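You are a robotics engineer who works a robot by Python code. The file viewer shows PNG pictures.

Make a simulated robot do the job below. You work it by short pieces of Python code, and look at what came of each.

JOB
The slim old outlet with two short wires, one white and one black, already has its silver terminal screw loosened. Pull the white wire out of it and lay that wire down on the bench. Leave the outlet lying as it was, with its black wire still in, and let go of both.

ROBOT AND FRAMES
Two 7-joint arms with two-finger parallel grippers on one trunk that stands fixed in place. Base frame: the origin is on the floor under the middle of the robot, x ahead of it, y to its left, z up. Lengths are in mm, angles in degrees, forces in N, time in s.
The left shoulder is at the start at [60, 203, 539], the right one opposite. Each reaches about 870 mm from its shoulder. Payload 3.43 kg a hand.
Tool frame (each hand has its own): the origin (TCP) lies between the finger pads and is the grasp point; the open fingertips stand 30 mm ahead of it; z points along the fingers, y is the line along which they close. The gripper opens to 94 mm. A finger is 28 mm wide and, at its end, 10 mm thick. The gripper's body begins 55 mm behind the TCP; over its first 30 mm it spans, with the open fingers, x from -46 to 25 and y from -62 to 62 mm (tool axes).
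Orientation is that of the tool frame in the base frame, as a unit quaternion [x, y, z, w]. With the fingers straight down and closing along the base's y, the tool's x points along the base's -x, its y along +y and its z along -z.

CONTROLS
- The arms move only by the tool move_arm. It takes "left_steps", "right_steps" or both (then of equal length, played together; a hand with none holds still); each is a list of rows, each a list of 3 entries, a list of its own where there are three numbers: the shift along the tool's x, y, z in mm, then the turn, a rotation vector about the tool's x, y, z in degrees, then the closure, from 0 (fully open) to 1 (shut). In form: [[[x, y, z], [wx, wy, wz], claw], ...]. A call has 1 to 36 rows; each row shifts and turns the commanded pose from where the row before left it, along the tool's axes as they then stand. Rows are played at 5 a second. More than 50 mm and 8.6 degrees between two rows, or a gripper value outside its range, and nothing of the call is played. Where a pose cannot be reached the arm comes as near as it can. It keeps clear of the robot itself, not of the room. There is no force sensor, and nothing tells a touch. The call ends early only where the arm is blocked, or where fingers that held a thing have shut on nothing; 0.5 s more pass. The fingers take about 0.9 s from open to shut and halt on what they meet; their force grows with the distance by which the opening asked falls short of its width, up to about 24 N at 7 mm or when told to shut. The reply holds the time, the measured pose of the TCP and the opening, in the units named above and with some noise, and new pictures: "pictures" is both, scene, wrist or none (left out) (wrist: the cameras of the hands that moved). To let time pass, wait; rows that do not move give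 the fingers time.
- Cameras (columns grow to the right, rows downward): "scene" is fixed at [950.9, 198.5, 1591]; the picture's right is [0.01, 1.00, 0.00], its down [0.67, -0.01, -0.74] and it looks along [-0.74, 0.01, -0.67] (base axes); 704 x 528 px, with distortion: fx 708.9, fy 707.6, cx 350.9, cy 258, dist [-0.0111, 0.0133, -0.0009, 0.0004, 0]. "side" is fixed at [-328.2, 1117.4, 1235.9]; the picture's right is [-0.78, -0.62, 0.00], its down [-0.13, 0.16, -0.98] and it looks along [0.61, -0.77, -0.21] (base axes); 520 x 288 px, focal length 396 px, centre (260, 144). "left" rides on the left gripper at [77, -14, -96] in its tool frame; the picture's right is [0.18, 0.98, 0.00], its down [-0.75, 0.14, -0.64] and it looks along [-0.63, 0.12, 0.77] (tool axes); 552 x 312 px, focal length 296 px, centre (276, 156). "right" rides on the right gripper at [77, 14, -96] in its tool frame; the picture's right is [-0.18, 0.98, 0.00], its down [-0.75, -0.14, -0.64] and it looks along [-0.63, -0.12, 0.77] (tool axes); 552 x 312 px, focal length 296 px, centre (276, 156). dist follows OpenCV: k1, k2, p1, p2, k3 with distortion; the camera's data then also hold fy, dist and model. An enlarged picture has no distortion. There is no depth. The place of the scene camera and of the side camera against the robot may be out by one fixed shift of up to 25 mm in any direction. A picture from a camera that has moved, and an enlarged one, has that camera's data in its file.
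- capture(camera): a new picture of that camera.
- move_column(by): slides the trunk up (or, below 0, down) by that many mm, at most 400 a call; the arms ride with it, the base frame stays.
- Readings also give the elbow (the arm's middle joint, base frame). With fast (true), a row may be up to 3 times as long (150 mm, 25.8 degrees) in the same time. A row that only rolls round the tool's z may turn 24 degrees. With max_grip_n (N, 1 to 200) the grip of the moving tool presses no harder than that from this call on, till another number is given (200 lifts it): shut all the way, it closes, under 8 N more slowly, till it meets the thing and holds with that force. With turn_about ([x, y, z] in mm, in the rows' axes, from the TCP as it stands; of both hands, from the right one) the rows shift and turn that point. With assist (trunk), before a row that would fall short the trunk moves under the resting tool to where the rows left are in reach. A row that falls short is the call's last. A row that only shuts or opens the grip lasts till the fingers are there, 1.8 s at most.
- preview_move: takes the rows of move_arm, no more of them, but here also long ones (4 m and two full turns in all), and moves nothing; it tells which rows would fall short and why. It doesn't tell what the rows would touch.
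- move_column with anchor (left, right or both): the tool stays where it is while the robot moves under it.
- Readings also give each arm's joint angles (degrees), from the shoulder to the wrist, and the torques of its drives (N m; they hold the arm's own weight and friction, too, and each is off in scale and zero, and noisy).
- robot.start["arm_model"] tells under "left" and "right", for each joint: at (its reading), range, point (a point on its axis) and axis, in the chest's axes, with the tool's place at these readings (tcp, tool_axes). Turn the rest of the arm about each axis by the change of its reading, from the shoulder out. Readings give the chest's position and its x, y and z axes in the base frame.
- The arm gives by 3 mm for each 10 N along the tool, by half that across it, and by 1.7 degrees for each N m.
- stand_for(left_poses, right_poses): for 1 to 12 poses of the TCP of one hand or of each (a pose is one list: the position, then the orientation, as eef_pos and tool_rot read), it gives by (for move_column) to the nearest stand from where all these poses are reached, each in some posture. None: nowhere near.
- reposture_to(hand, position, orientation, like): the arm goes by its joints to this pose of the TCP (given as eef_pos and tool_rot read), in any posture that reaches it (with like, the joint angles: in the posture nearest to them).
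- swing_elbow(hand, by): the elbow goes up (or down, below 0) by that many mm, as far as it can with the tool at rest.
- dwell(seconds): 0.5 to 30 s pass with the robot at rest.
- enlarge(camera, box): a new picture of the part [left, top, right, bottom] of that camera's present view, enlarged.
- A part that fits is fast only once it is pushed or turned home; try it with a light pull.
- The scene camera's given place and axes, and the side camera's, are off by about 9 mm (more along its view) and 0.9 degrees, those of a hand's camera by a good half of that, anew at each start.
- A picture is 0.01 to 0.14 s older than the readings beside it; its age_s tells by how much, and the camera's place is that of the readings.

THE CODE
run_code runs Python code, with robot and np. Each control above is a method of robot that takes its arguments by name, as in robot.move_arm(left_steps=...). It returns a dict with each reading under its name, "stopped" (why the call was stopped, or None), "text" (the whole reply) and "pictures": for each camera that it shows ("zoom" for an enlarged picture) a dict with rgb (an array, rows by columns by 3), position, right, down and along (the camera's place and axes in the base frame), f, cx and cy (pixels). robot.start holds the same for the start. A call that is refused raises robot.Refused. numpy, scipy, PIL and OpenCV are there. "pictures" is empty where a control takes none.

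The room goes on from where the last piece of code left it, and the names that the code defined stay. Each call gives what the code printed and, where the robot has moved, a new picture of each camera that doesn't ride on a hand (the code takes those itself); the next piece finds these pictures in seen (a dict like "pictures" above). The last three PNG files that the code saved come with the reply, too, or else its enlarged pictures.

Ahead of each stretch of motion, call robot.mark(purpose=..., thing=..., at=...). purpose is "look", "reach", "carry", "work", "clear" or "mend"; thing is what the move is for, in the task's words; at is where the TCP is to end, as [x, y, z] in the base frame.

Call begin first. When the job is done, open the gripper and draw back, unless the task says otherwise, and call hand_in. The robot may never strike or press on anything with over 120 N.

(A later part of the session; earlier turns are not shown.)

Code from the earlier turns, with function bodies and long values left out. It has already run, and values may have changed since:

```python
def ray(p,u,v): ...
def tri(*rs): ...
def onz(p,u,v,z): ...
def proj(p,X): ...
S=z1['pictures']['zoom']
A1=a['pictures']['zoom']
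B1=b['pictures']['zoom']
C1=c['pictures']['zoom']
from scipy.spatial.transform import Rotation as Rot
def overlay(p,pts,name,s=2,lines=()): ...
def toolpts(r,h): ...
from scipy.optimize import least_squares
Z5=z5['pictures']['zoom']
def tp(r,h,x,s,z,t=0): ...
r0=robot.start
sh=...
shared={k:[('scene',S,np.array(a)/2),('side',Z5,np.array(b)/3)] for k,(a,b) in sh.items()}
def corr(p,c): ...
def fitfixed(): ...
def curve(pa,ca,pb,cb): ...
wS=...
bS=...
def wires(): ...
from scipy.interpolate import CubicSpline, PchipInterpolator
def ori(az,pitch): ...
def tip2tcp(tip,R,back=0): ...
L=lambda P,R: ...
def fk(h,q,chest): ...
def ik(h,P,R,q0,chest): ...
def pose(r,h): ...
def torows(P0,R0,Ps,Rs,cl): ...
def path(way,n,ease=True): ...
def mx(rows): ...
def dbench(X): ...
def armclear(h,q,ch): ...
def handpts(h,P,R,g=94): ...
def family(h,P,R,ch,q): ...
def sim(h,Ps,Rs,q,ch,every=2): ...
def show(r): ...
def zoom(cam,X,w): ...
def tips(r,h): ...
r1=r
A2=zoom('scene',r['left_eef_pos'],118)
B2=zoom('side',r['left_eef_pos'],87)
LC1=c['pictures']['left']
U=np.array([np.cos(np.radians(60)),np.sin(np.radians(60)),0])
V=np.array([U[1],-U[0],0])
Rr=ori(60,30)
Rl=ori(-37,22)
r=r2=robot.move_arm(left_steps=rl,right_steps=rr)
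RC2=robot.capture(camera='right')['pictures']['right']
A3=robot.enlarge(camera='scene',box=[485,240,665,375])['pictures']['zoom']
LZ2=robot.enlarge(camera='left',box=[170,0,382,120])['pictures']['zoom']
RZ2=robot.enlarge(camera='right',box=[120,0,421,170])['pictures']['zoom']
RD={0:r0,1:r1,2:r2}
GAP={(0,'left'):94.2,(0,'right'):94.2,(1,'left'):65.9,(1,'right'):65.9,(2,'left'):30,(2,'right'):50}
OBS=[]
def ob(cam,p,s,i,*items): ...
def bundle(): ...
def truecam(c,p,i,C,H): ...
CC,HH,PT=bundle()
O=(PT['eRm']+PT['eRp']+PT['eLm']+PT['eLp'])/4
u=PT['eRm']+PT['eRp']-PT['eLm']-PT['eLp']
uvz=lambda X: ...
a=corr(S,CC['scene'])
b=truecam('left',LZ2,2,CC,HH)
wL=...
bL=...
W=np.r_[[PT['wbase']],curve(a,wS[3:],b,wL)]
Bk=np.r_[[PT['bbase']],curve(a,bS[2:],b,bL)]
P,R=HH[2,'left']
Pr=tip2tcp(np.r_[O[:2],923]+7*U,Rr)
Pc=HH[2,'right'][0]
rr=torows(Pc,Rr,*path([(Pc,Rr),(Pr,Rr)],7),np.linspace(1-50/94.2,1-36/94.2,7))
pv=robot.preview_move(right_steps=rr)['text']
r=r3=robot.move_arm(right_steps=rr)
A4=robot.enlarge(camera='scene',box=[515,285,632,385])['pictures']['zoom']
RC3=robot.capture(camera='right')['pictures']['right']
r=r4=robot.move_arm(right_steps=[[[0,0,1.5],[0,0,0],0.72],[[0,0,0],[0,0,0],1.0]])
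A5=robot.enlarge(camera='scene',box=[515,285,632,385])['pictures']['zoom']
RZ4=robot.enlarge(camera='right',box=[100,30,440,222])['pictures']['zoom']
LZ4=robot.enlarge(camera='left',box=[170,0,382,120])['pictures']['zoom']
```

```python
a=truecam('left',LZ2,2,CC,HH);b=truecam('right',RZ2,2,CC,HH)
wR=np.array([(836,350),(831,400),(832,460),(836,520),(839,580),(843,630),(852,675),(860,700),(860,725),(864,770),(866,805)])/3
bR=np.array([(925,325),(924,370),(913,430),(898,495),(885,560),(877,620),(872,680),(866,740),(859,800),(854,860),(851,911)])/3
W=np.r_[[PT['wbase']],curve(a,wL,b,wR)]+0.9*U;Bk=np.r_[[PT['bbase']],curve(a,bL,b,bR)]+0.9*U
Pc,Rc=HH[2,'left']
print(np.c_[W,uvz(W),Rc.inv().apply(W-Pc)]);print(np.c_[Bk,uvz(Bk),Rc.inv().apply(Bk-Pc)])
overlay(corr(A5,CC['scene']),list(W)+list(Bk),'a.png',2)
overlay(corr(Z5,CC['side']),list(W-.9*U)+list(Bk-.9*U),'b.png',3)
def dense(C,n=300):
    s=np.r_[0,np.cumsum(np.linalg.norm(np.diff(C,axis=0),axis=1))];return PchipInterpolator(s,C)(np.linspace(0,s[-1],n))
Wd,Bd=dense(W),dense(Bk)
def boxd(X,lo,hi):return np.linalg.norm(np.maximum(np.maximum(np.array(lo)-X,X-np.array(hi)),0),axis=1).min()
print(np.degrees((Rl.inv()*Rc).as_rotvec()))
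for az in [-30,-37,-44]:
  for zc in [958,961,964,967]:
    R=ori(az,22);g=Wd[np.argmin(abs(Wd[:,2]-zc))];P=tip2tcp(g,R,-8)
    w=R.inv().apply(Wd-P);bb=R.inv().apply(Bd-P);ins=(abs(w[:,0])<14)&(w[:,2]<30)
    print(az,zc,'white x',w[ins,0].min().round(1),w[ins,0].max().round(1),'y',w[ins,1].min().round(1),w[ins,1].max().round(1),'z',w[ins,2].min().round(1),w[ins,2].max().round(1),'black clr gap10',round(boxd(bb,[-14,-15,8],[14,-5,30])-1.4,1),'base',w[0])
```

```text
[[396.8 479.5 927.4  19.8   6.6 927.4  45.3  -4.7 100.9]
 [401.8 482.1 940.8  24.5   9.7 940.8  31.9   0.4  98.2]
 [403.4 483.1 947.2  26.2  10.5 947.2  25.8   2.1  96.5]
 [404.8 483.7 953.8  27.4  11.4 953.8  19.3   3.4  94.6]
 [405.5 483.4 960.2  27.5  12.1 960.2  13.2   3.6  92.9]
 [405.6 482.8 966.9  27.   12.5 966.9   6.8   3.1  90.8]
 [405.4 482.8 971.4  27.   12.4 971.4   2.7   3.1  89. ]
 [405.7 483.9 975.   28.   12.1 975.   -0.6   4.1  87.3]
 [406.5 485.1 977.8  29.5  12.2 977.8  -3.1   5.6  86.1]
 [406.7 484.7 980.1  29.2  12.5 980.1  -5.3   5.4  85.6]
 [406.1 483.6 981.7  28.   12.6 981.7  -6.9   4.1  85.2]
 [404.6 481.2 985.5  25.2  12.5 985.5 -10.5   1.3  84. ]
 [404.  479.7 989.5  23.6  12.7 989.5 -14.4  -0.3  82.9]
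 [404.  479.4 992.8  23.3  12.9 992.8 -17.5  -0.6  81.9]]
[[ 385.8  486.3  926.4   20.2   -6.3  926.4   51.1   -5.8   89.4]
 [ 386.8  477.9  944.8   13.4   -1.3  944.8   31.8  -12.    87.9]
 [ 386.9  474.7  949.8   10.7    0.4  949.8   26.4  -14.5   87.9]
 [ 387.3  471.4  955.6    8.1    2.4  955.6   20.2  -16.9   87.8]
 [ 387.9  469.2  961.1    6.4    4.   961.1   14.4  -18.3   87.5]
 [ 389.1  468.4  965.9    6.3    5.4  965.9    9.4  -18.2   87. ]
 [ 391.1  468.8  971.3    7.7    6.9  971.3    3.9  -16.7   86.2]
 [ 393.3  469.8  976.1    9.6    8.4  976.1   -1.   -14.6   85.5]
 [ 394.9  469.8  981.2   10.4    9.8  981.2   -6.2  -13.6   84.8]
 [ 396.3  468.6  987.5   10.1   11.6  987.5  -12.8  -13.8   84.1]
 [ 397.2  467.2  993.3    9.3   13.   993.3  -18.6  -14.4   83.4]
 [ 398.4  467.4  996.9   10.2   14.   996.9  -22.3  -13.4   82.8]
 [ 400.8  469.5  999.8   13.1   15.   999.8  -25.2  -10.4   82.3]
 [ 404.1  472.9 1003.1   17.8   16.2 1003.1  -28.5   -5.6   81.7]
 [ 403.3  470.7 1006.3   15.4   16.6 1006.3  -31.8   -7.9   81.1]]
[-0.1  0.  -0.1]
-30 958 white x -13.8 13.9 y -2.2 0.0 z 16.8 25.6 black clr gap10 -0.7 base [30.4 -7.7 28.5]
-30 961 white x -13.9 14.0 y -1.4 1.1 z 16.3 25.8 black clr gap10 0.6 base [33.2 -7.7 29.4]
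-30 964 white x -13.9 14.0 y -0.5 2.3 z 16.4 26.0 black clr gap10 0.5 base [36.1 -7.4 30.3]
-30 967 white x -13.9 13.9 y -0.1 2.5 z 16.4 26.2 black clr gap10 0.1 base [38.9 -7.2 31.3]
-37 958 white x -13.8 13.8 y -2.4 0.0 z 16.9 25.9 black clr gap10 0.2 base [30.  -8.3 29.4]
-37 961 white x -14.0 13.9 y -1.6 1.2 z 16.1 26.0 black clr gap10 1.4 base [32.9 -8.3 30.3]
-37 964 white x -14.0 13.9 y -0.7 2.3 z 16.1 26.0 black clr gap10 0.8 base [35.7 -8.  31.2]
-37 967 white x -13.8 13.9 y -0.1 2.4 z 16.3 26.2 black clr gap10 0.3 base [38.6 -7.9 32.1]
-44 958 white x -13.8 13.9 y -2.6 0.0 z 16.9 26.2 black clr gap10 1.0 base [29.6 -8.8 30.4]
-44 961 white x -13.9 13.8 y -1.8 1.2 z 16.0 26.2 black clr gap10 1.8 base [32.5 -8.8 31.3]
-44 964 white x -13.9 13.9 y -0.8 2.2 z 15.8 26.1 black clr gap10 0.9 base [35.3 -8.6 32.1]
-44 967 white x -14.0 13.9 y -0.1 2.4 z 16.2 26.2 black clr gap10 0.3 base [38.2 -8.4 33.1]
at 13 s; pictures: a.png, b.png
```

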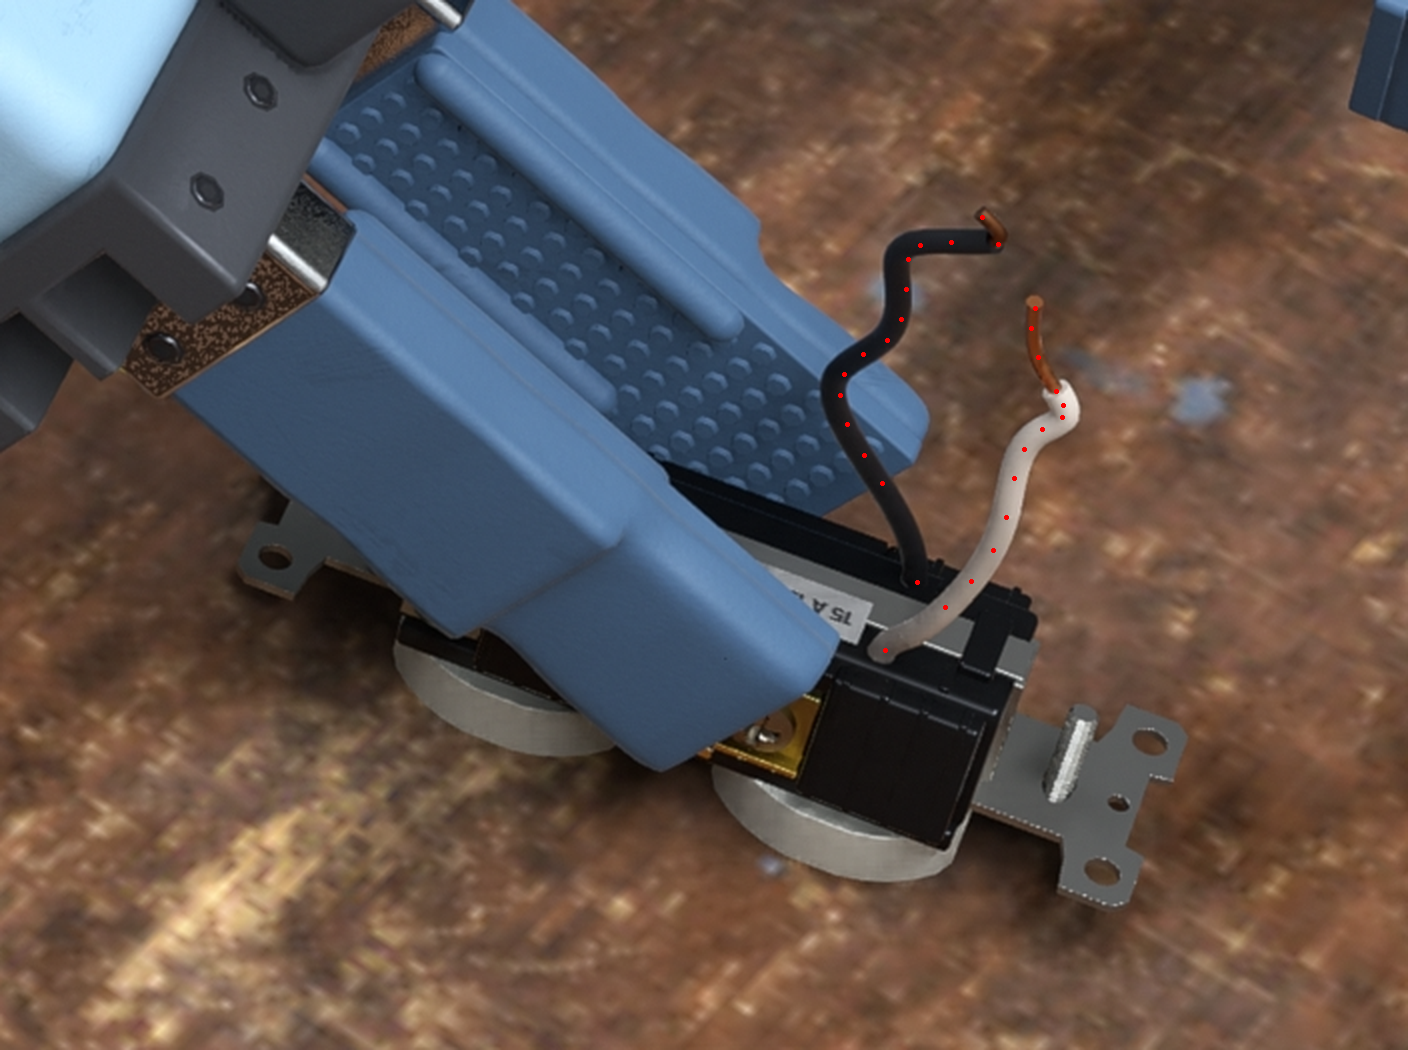

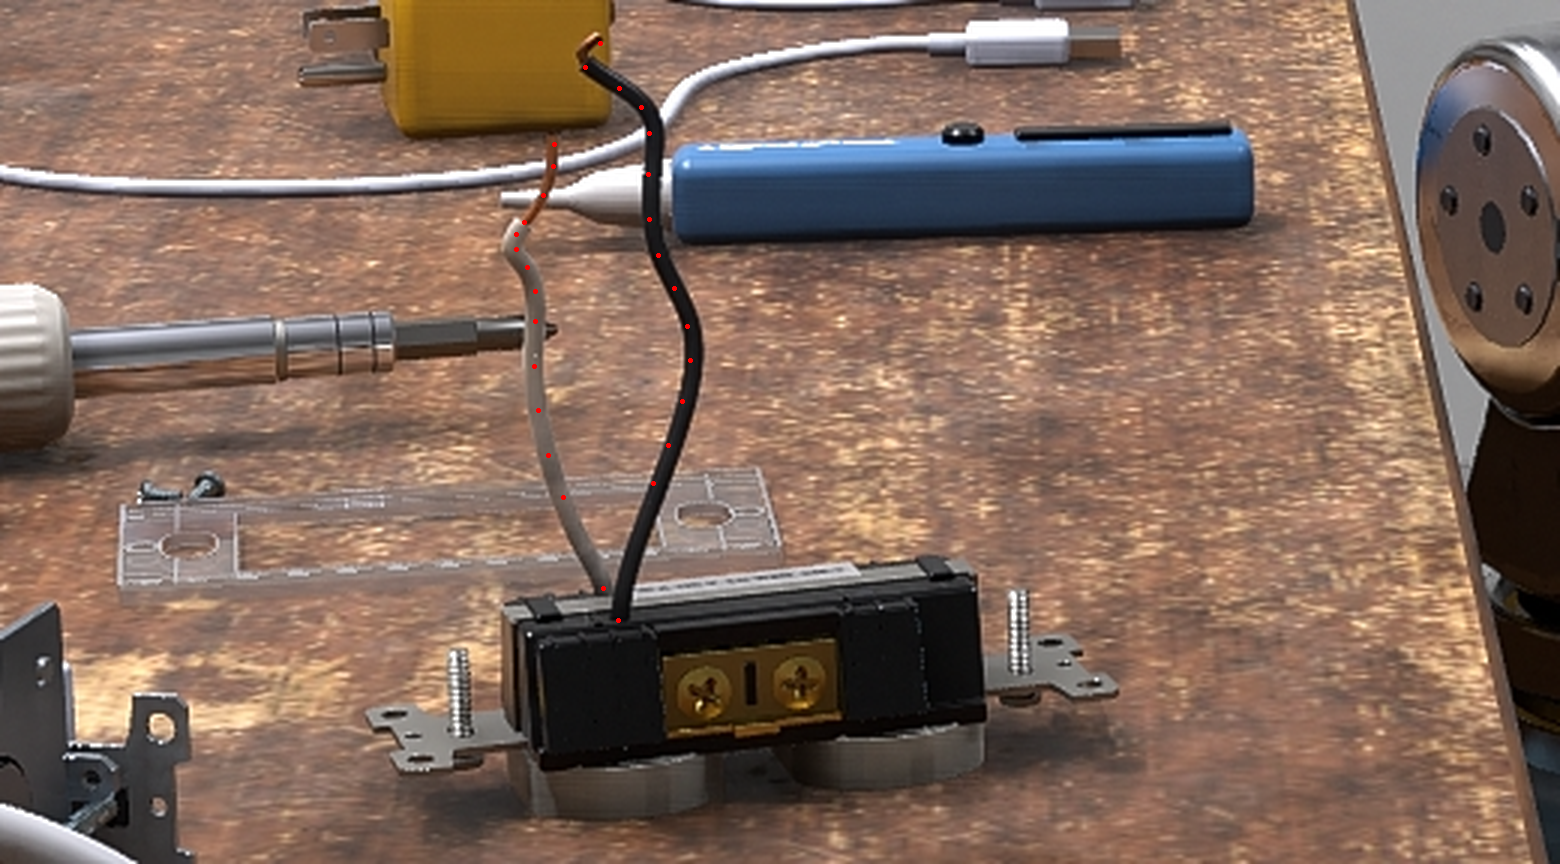

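```python
Rg=ori(-40,22);g=Wd[np.argmin(abs(Wd[:,2]-961))];Pg=tip2tcp(g,Rg,-7)+Rg.apply([0,-.2,0])
Pn=Pg+Rg.apply([0,1.3,-20])
rl=torows(Pc,Rl,*path([(Pc,Rl),(Pn,Rg)],5),np.minimum(np.linspace(.74,.95,5),1-12/94.2))
pv=robot.preview_move(left_steps=rl)['text'];print(pv,Pn,Pg);assert 'every row' in pv
robot.mark(purpose='reach',thing='white wire',at=Pg.tolist())
r=r5=robot.move_arm(left_steps=rl);show(r);RD[5]=r5;GAP[5,'left']=12.6
A6=robot.enlarge(camera='scene',box=[535,275,652,363])['pictures']['zoom']
overlay(corr(A6,CC['scene']),tips(r,'left')+list(W)+list(Bk),'a.png',2)
LZ5=robot.enlarge(camera='left',box=[150,30,410,177])['pictures']['zoom']
overlay(truecam('left',LZ5,5,CC,HH),tips(r,'left')+list(W)+list(Bk),'b.png',3)
```

```text
every row is in reach [375.6 509.8 977.1] [389.  496.9 969.6]
None t 14.6
  left_eef_pos [376.7, 508.5, 976.7]
  left_tool_rot [0.283, 0.779, -0.189, 0.527]
  left_finger_gap 12.3
  left_joint angles [-53.6, -26.3, -69.9, 68.7, 18.0, 83.1, -68.7]
  left_joint torques [-0.46, 6.9, 7.36, -5.1, 0.98, -0.37, -0.11]
  left_elbow [4.2, 435.6, 938.5]
  right_eef_pos [374.4, 451.7, 941.7]
  right_tool_rot [-0.431, 0.752, 0.25, 0.432]
  right_finger_gap 28.6
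  right_joint angles [-61.9, 60.1, 25.2, 35.0, -44.4, 49.3, 19.9]
  right_joint torques [-2.66, -18.17, 2.8, -4.28, -0.08, -0.61, 0.05]
  right_elbow [192.9, 12.8, 921.3]
  left joints allow a turn about the tool's z of [150.0, -260.0]
  trunk travel left (down, up) [-244.0, 6.0]
  chest position [1.0, 1.5, 689.1]
at 15 s; pictures: scene, side, a.png, b.png
```

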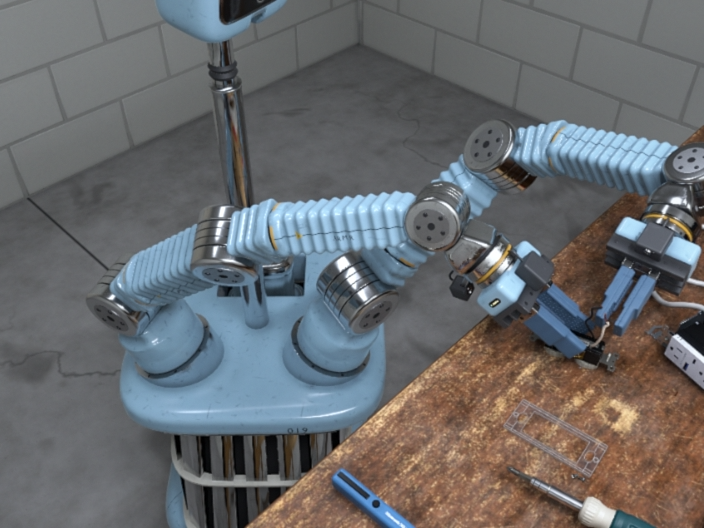

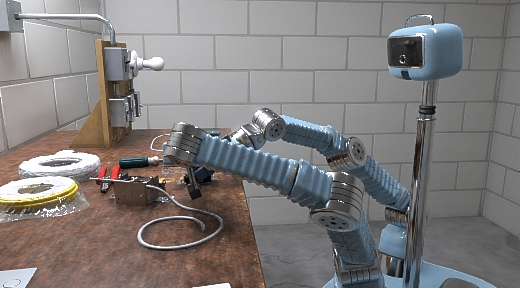

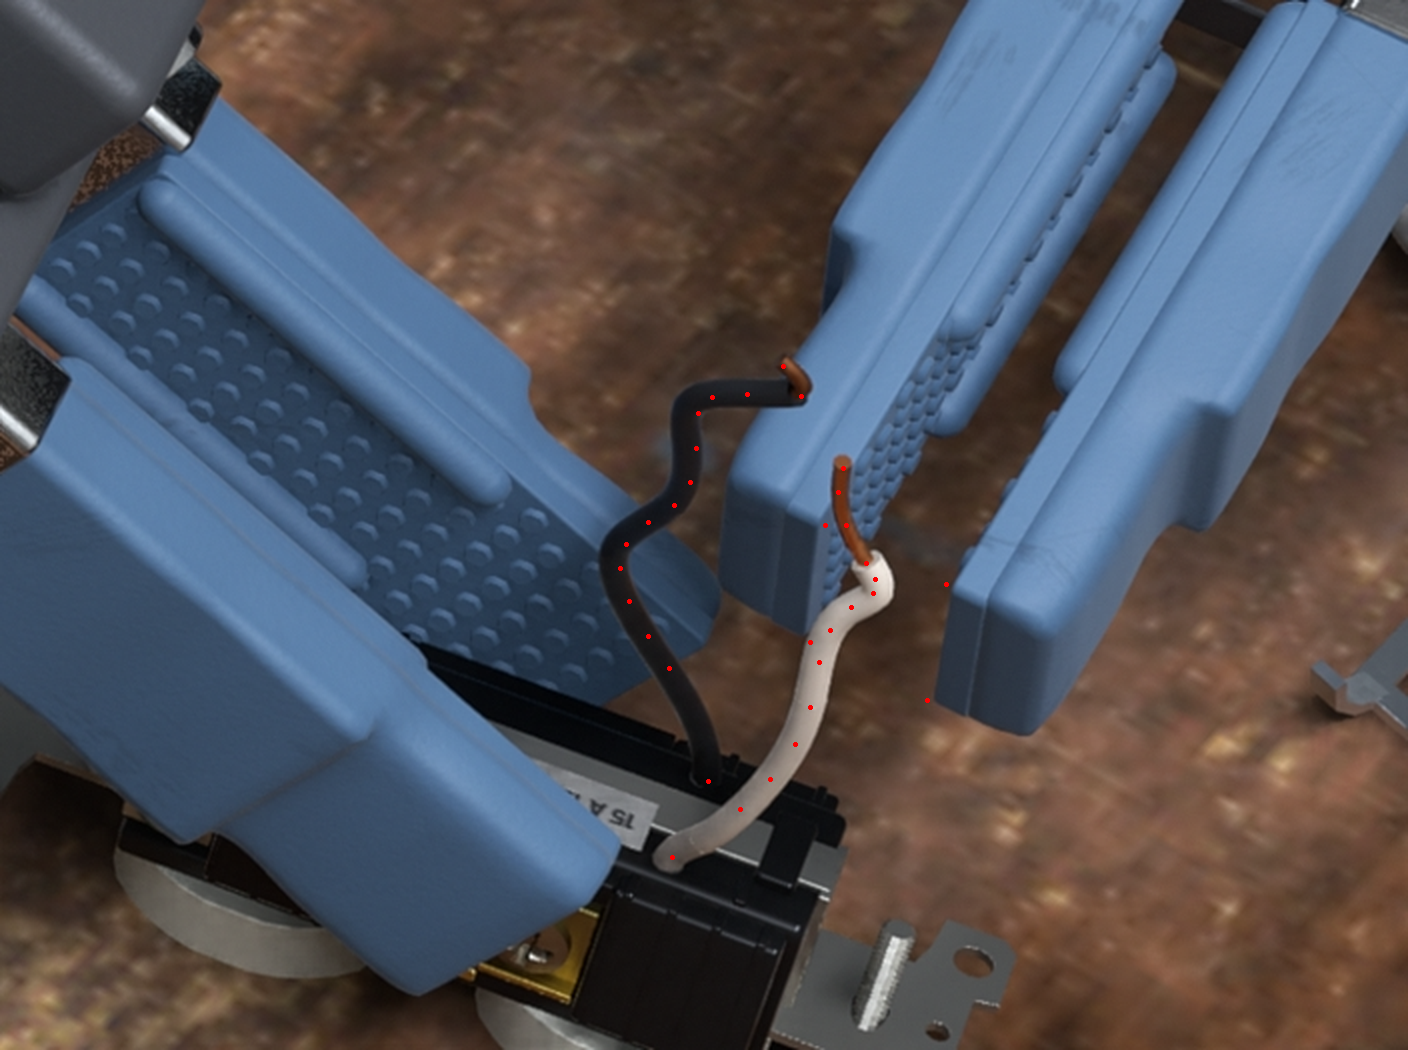

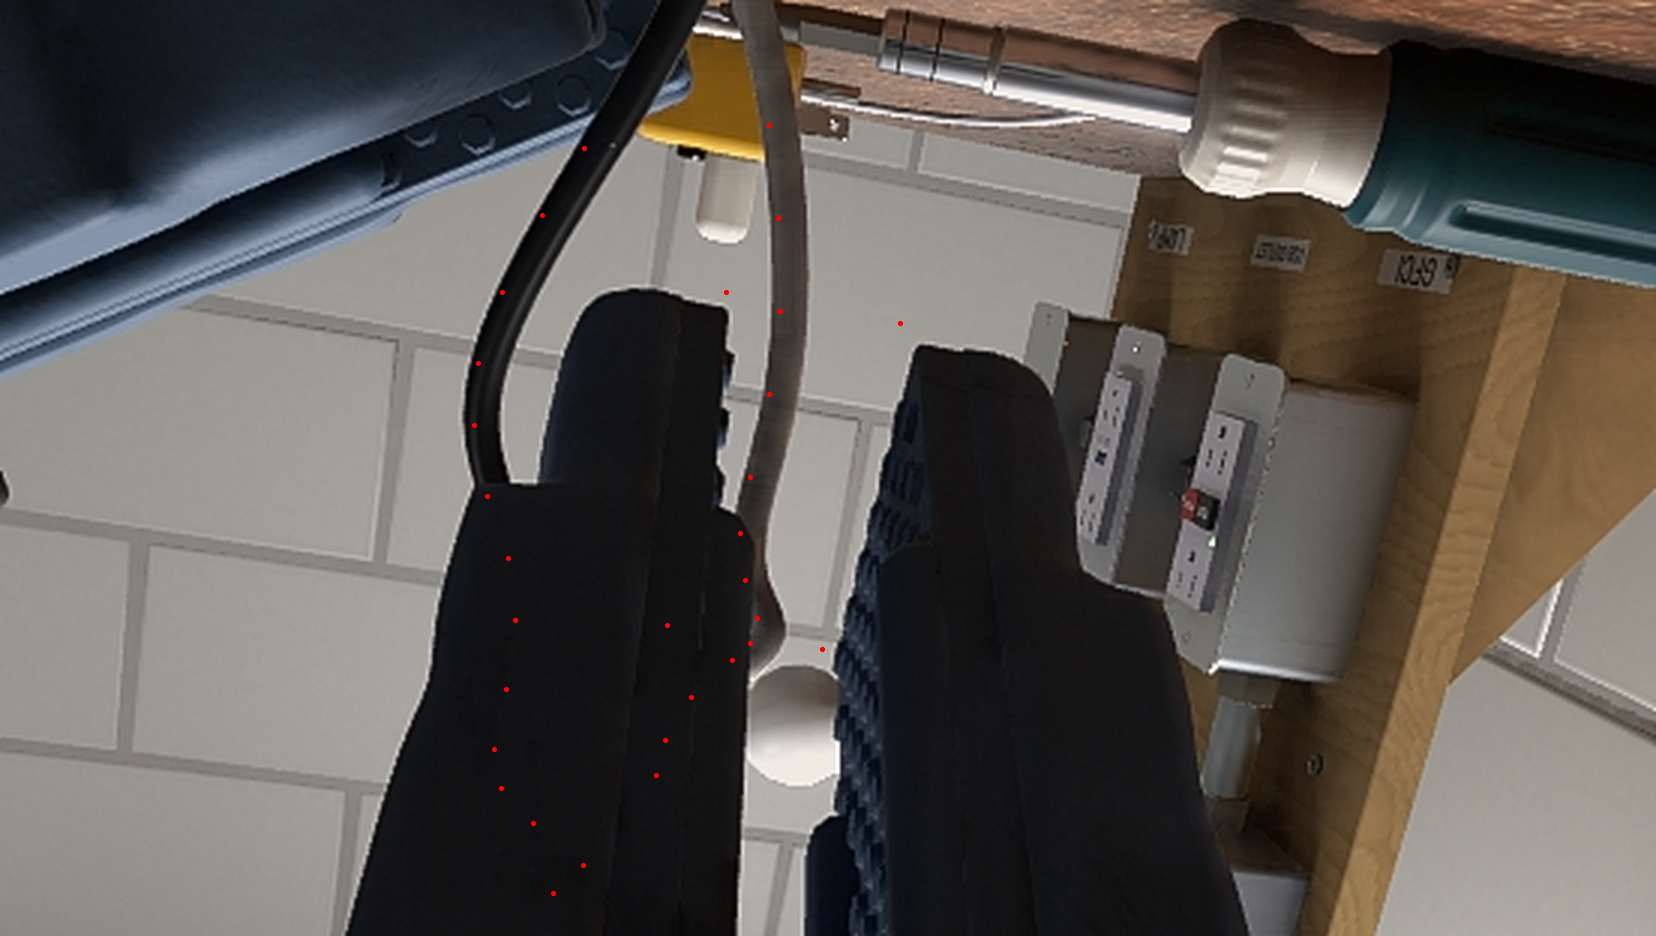

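```python
c=1-8.6/94.2
rl=[[[0,dy,dz_],[0,0,0],c] for dy,dz_ in [(0,2),(-.2,3.5),(-.3,5),(-.2,4.8),(0,3)]]
robot.mark(purpose='reach',thing='white wire',at=Pg.tolist())
r=r6=robot.move_arm(left_steps=rl);show(r);RD[6]=r6
def look(r,i):
    A=robot.enlarge(camera='scene',box=[535,275,652,363])['pictures']['zoom']
    overlay(corr(A,CC['scene']),tips(r,'left')+list(W)+list(Bk),'a.png',2)
    B=robot.enlarge(camera='left',box=[130,0,430,170])['pictures']['zoom'];overlay(B,[],'b.png',3)
    C=robot.enlarge(camera='right',box=[130,60,430,230])['pictures']['zoom'];overlay(C,[],'c.png',3)
    return A,B,C
V6=look(r,6)
```

```text
None t 16.1
  left_eef_pos [389.8, 498.7, 968.9]
  left_tool_rot [0.286, 0.778, -0.192, 0.526]
  left_finger_gap 8.2
  left_joint angles [-54.4, -26.0, -70.0, 71.2, 18.1, 80.7, -69.2]
  left_joint torques [-0.52, 6.92, 7.18, -5.86, 0.81, -0.39, -0.03]
  left_elbow [3.2, 437.2, 937.4]
  right_eef_pos [374.4, 451.7, 941.7]
  right_tool_rot [-0.431, 0.752, 0.25, 0.432]
  right_finger_gap 28.6
  right_joint angles [-62.0, 60.1, 25.2, 34.9, -44.4, 49.4, 19.9]
  right_joint torques [-2.75, -18.23, 2.57, -4.42, -0.13, -0.63, -0.01]
  right_elbow [192.9, 12.8, 921.3]
  left joints allow a turn about the tool's z of [150.0, -270.0]
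  trunk travel left (down, up) [-244.0, 6.0]
  chest position [1.0, 1.5, 689.1]
at 16 s; pictures: scene, side, a.png, b.png, c.png
```

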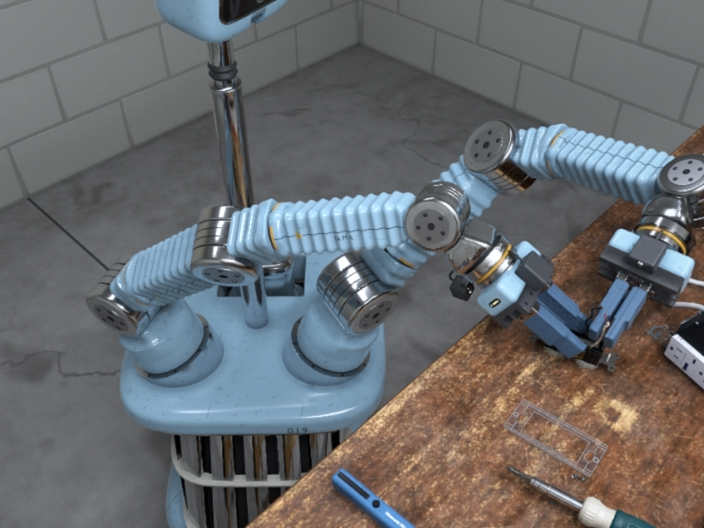

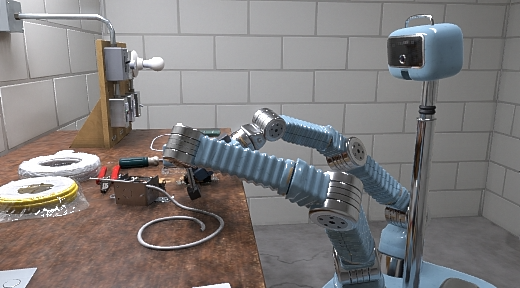

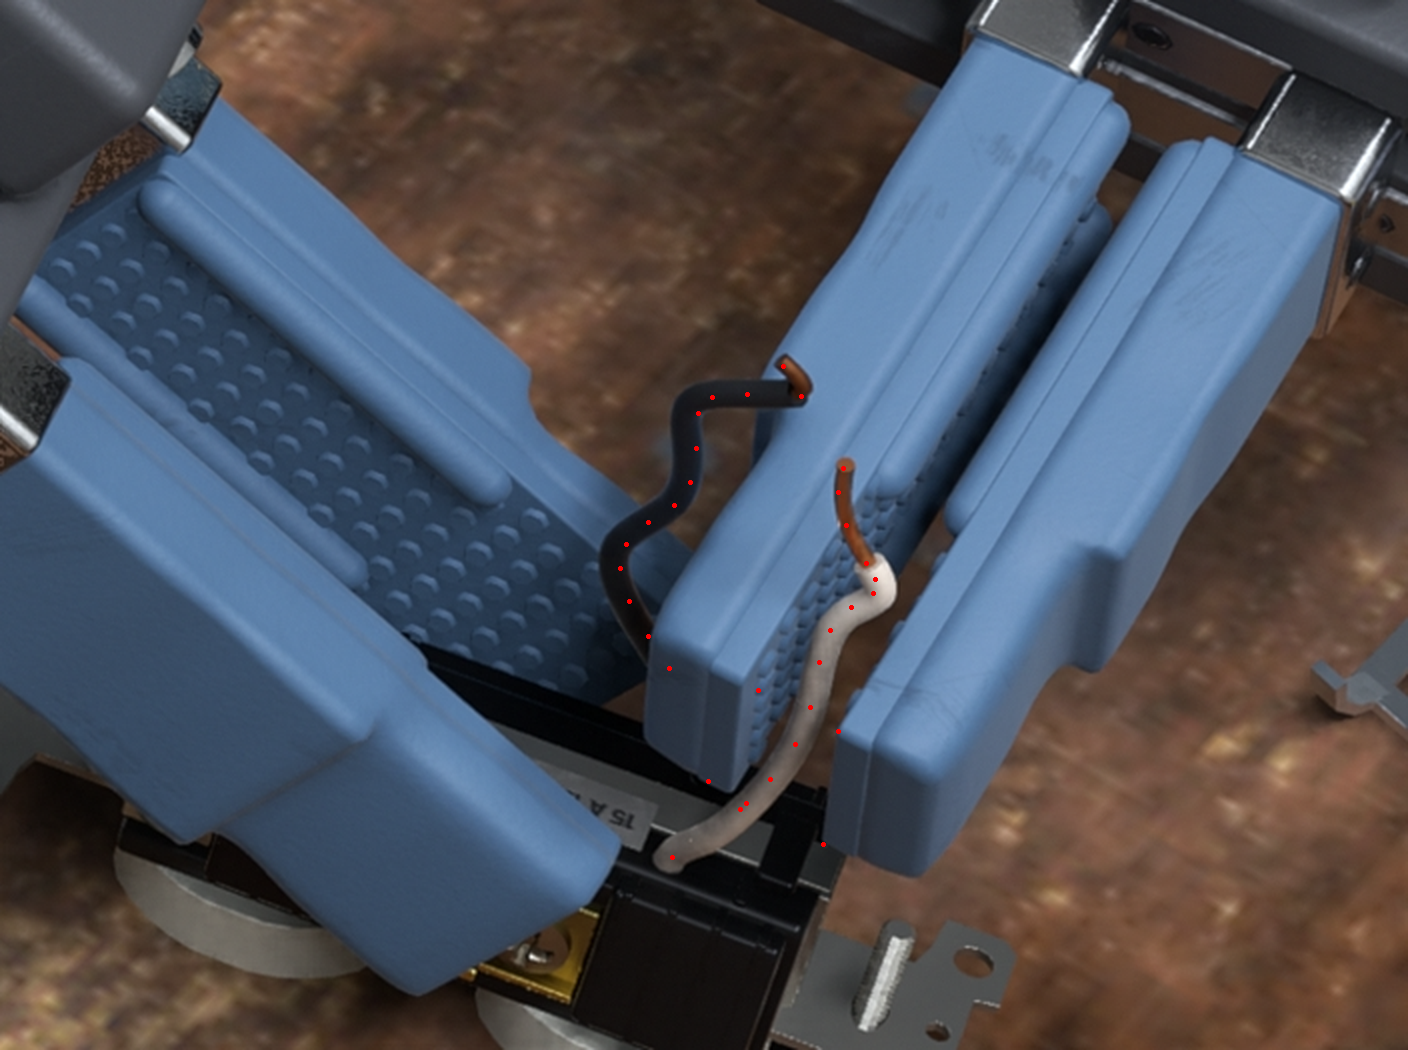

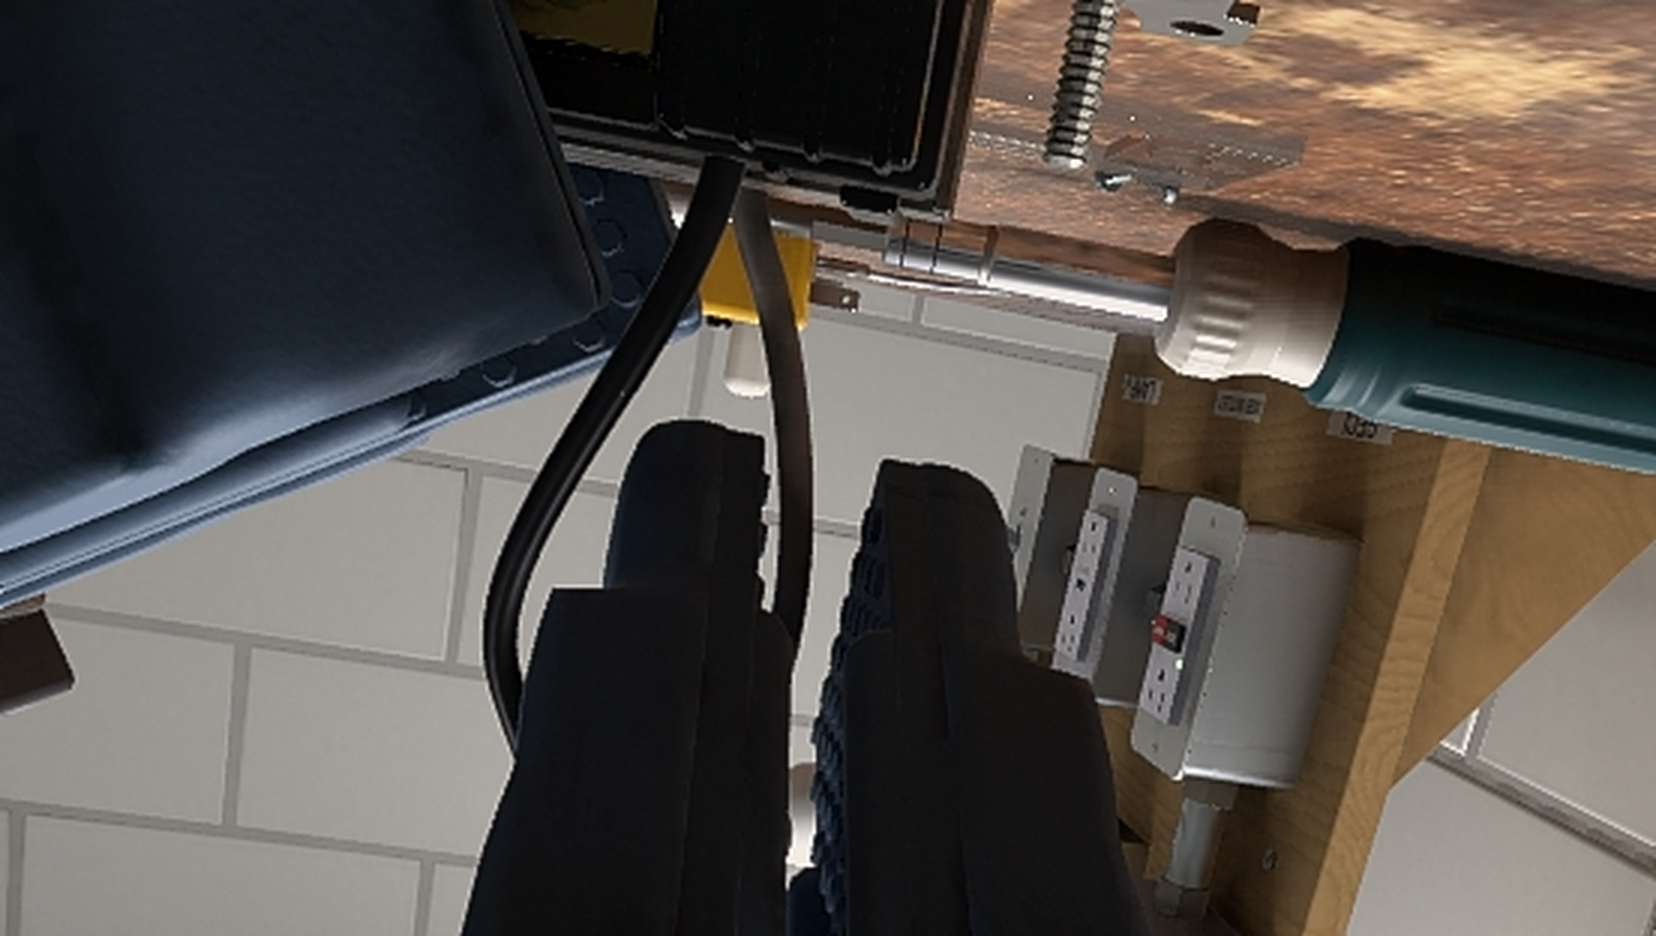

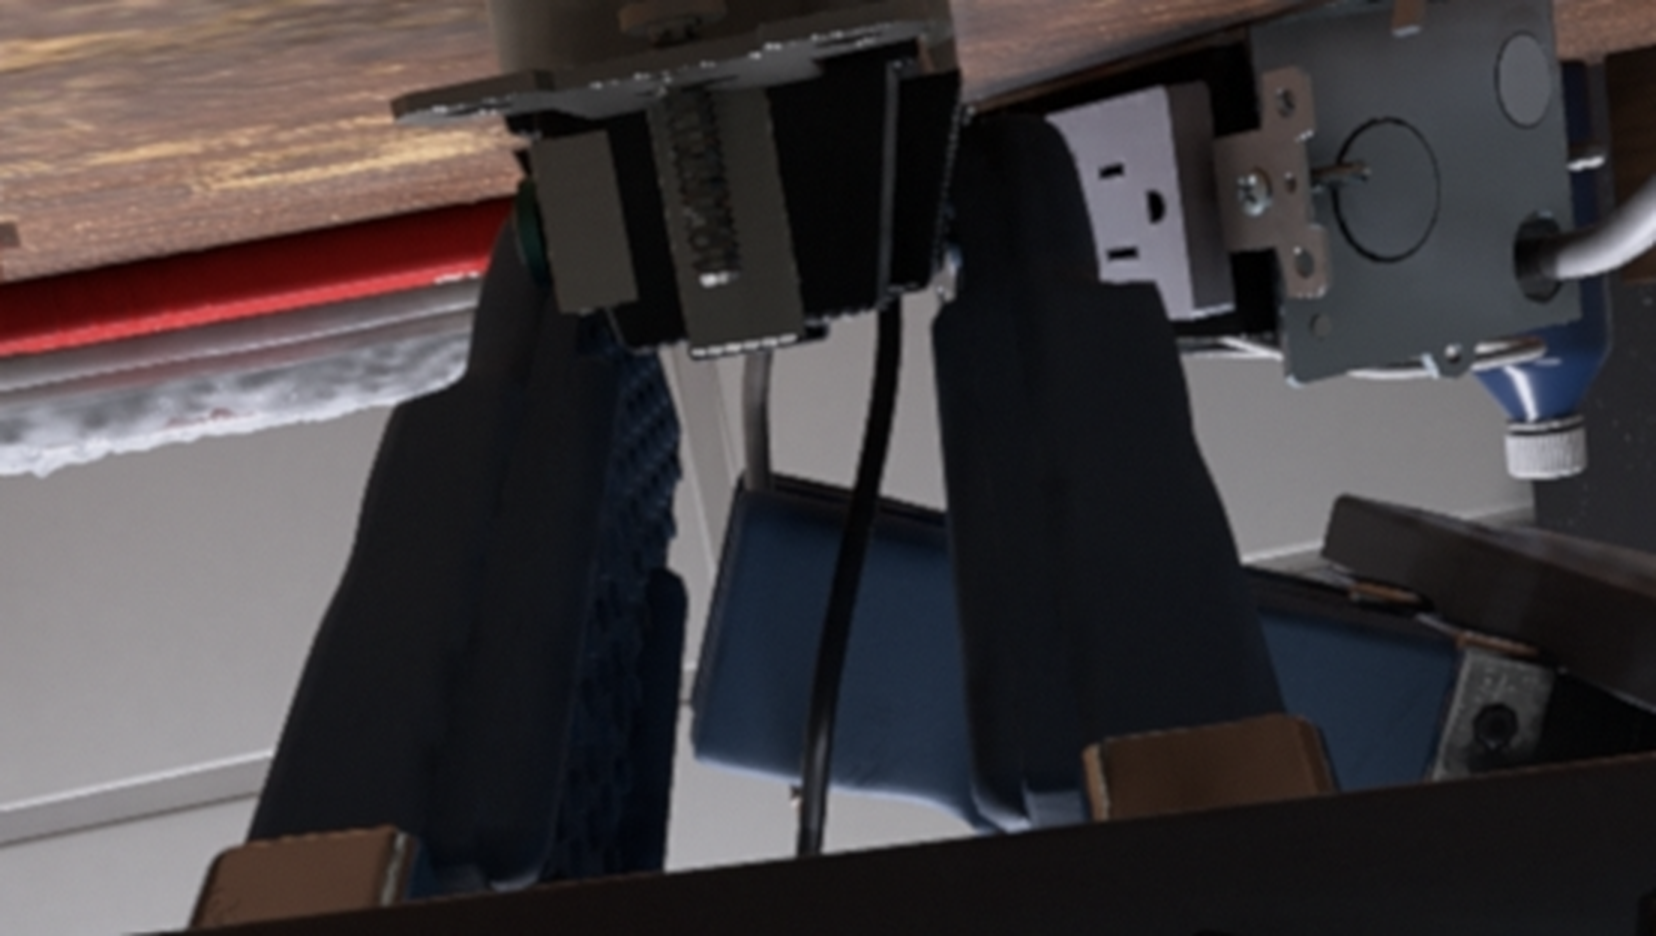

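```python
robot.mark(purpose='reach',thing='white wire',at=Pg.tolist())
r=r7=robot.move_arm(left_steps=[[[0,-.9,.6],[0,0,0],1-5/94.2],[[0,0,0],[0,0,0],1]]);show(r);RD[7]=r7
V7=look(r,7)
```

```text
None t 16.9
  left_eef_pos [389.9, 497.4, 969.1]
  left_tool_rot [0.283, 0.779, -0.193, 0.526]
  left_finger_gap 3.2
  left_joint angles [-53.7, -26.0, -69.5, 71.6, 18.2, 80.4, -68.8]
  left_joint torques [-1.1, 7.01, 6.39, -5.85, 0.86, -0.62, -0.13]
  left_elbow [4.1, 434.5, 937.7]
  right_eef_pos [374.9, 452.0, 941.6]
  right_tool_rot [-0.431, 0.751, 0.251, 0.433]
  right_finger_gap 28.6
  right_joint angles [-61.9, 60.2, 25.2, 35.0, -44.5, 49.1, 20.0]
  right_joint torques [-2.4, -17.36, 2.32, -3.04, 0.13, -0.22, -0.01]
  right_elbow [192.9, 12.8, 921.3]
  left joints allow a turn about the tool's z of [150.0, -270.0]
  trunk travel left (down, up) [-244.0, 6.0]
  chest position [1.0, 1.4, 689.2]
at 17 s; pictures: scene, side, a.png, b.png, c.png
```

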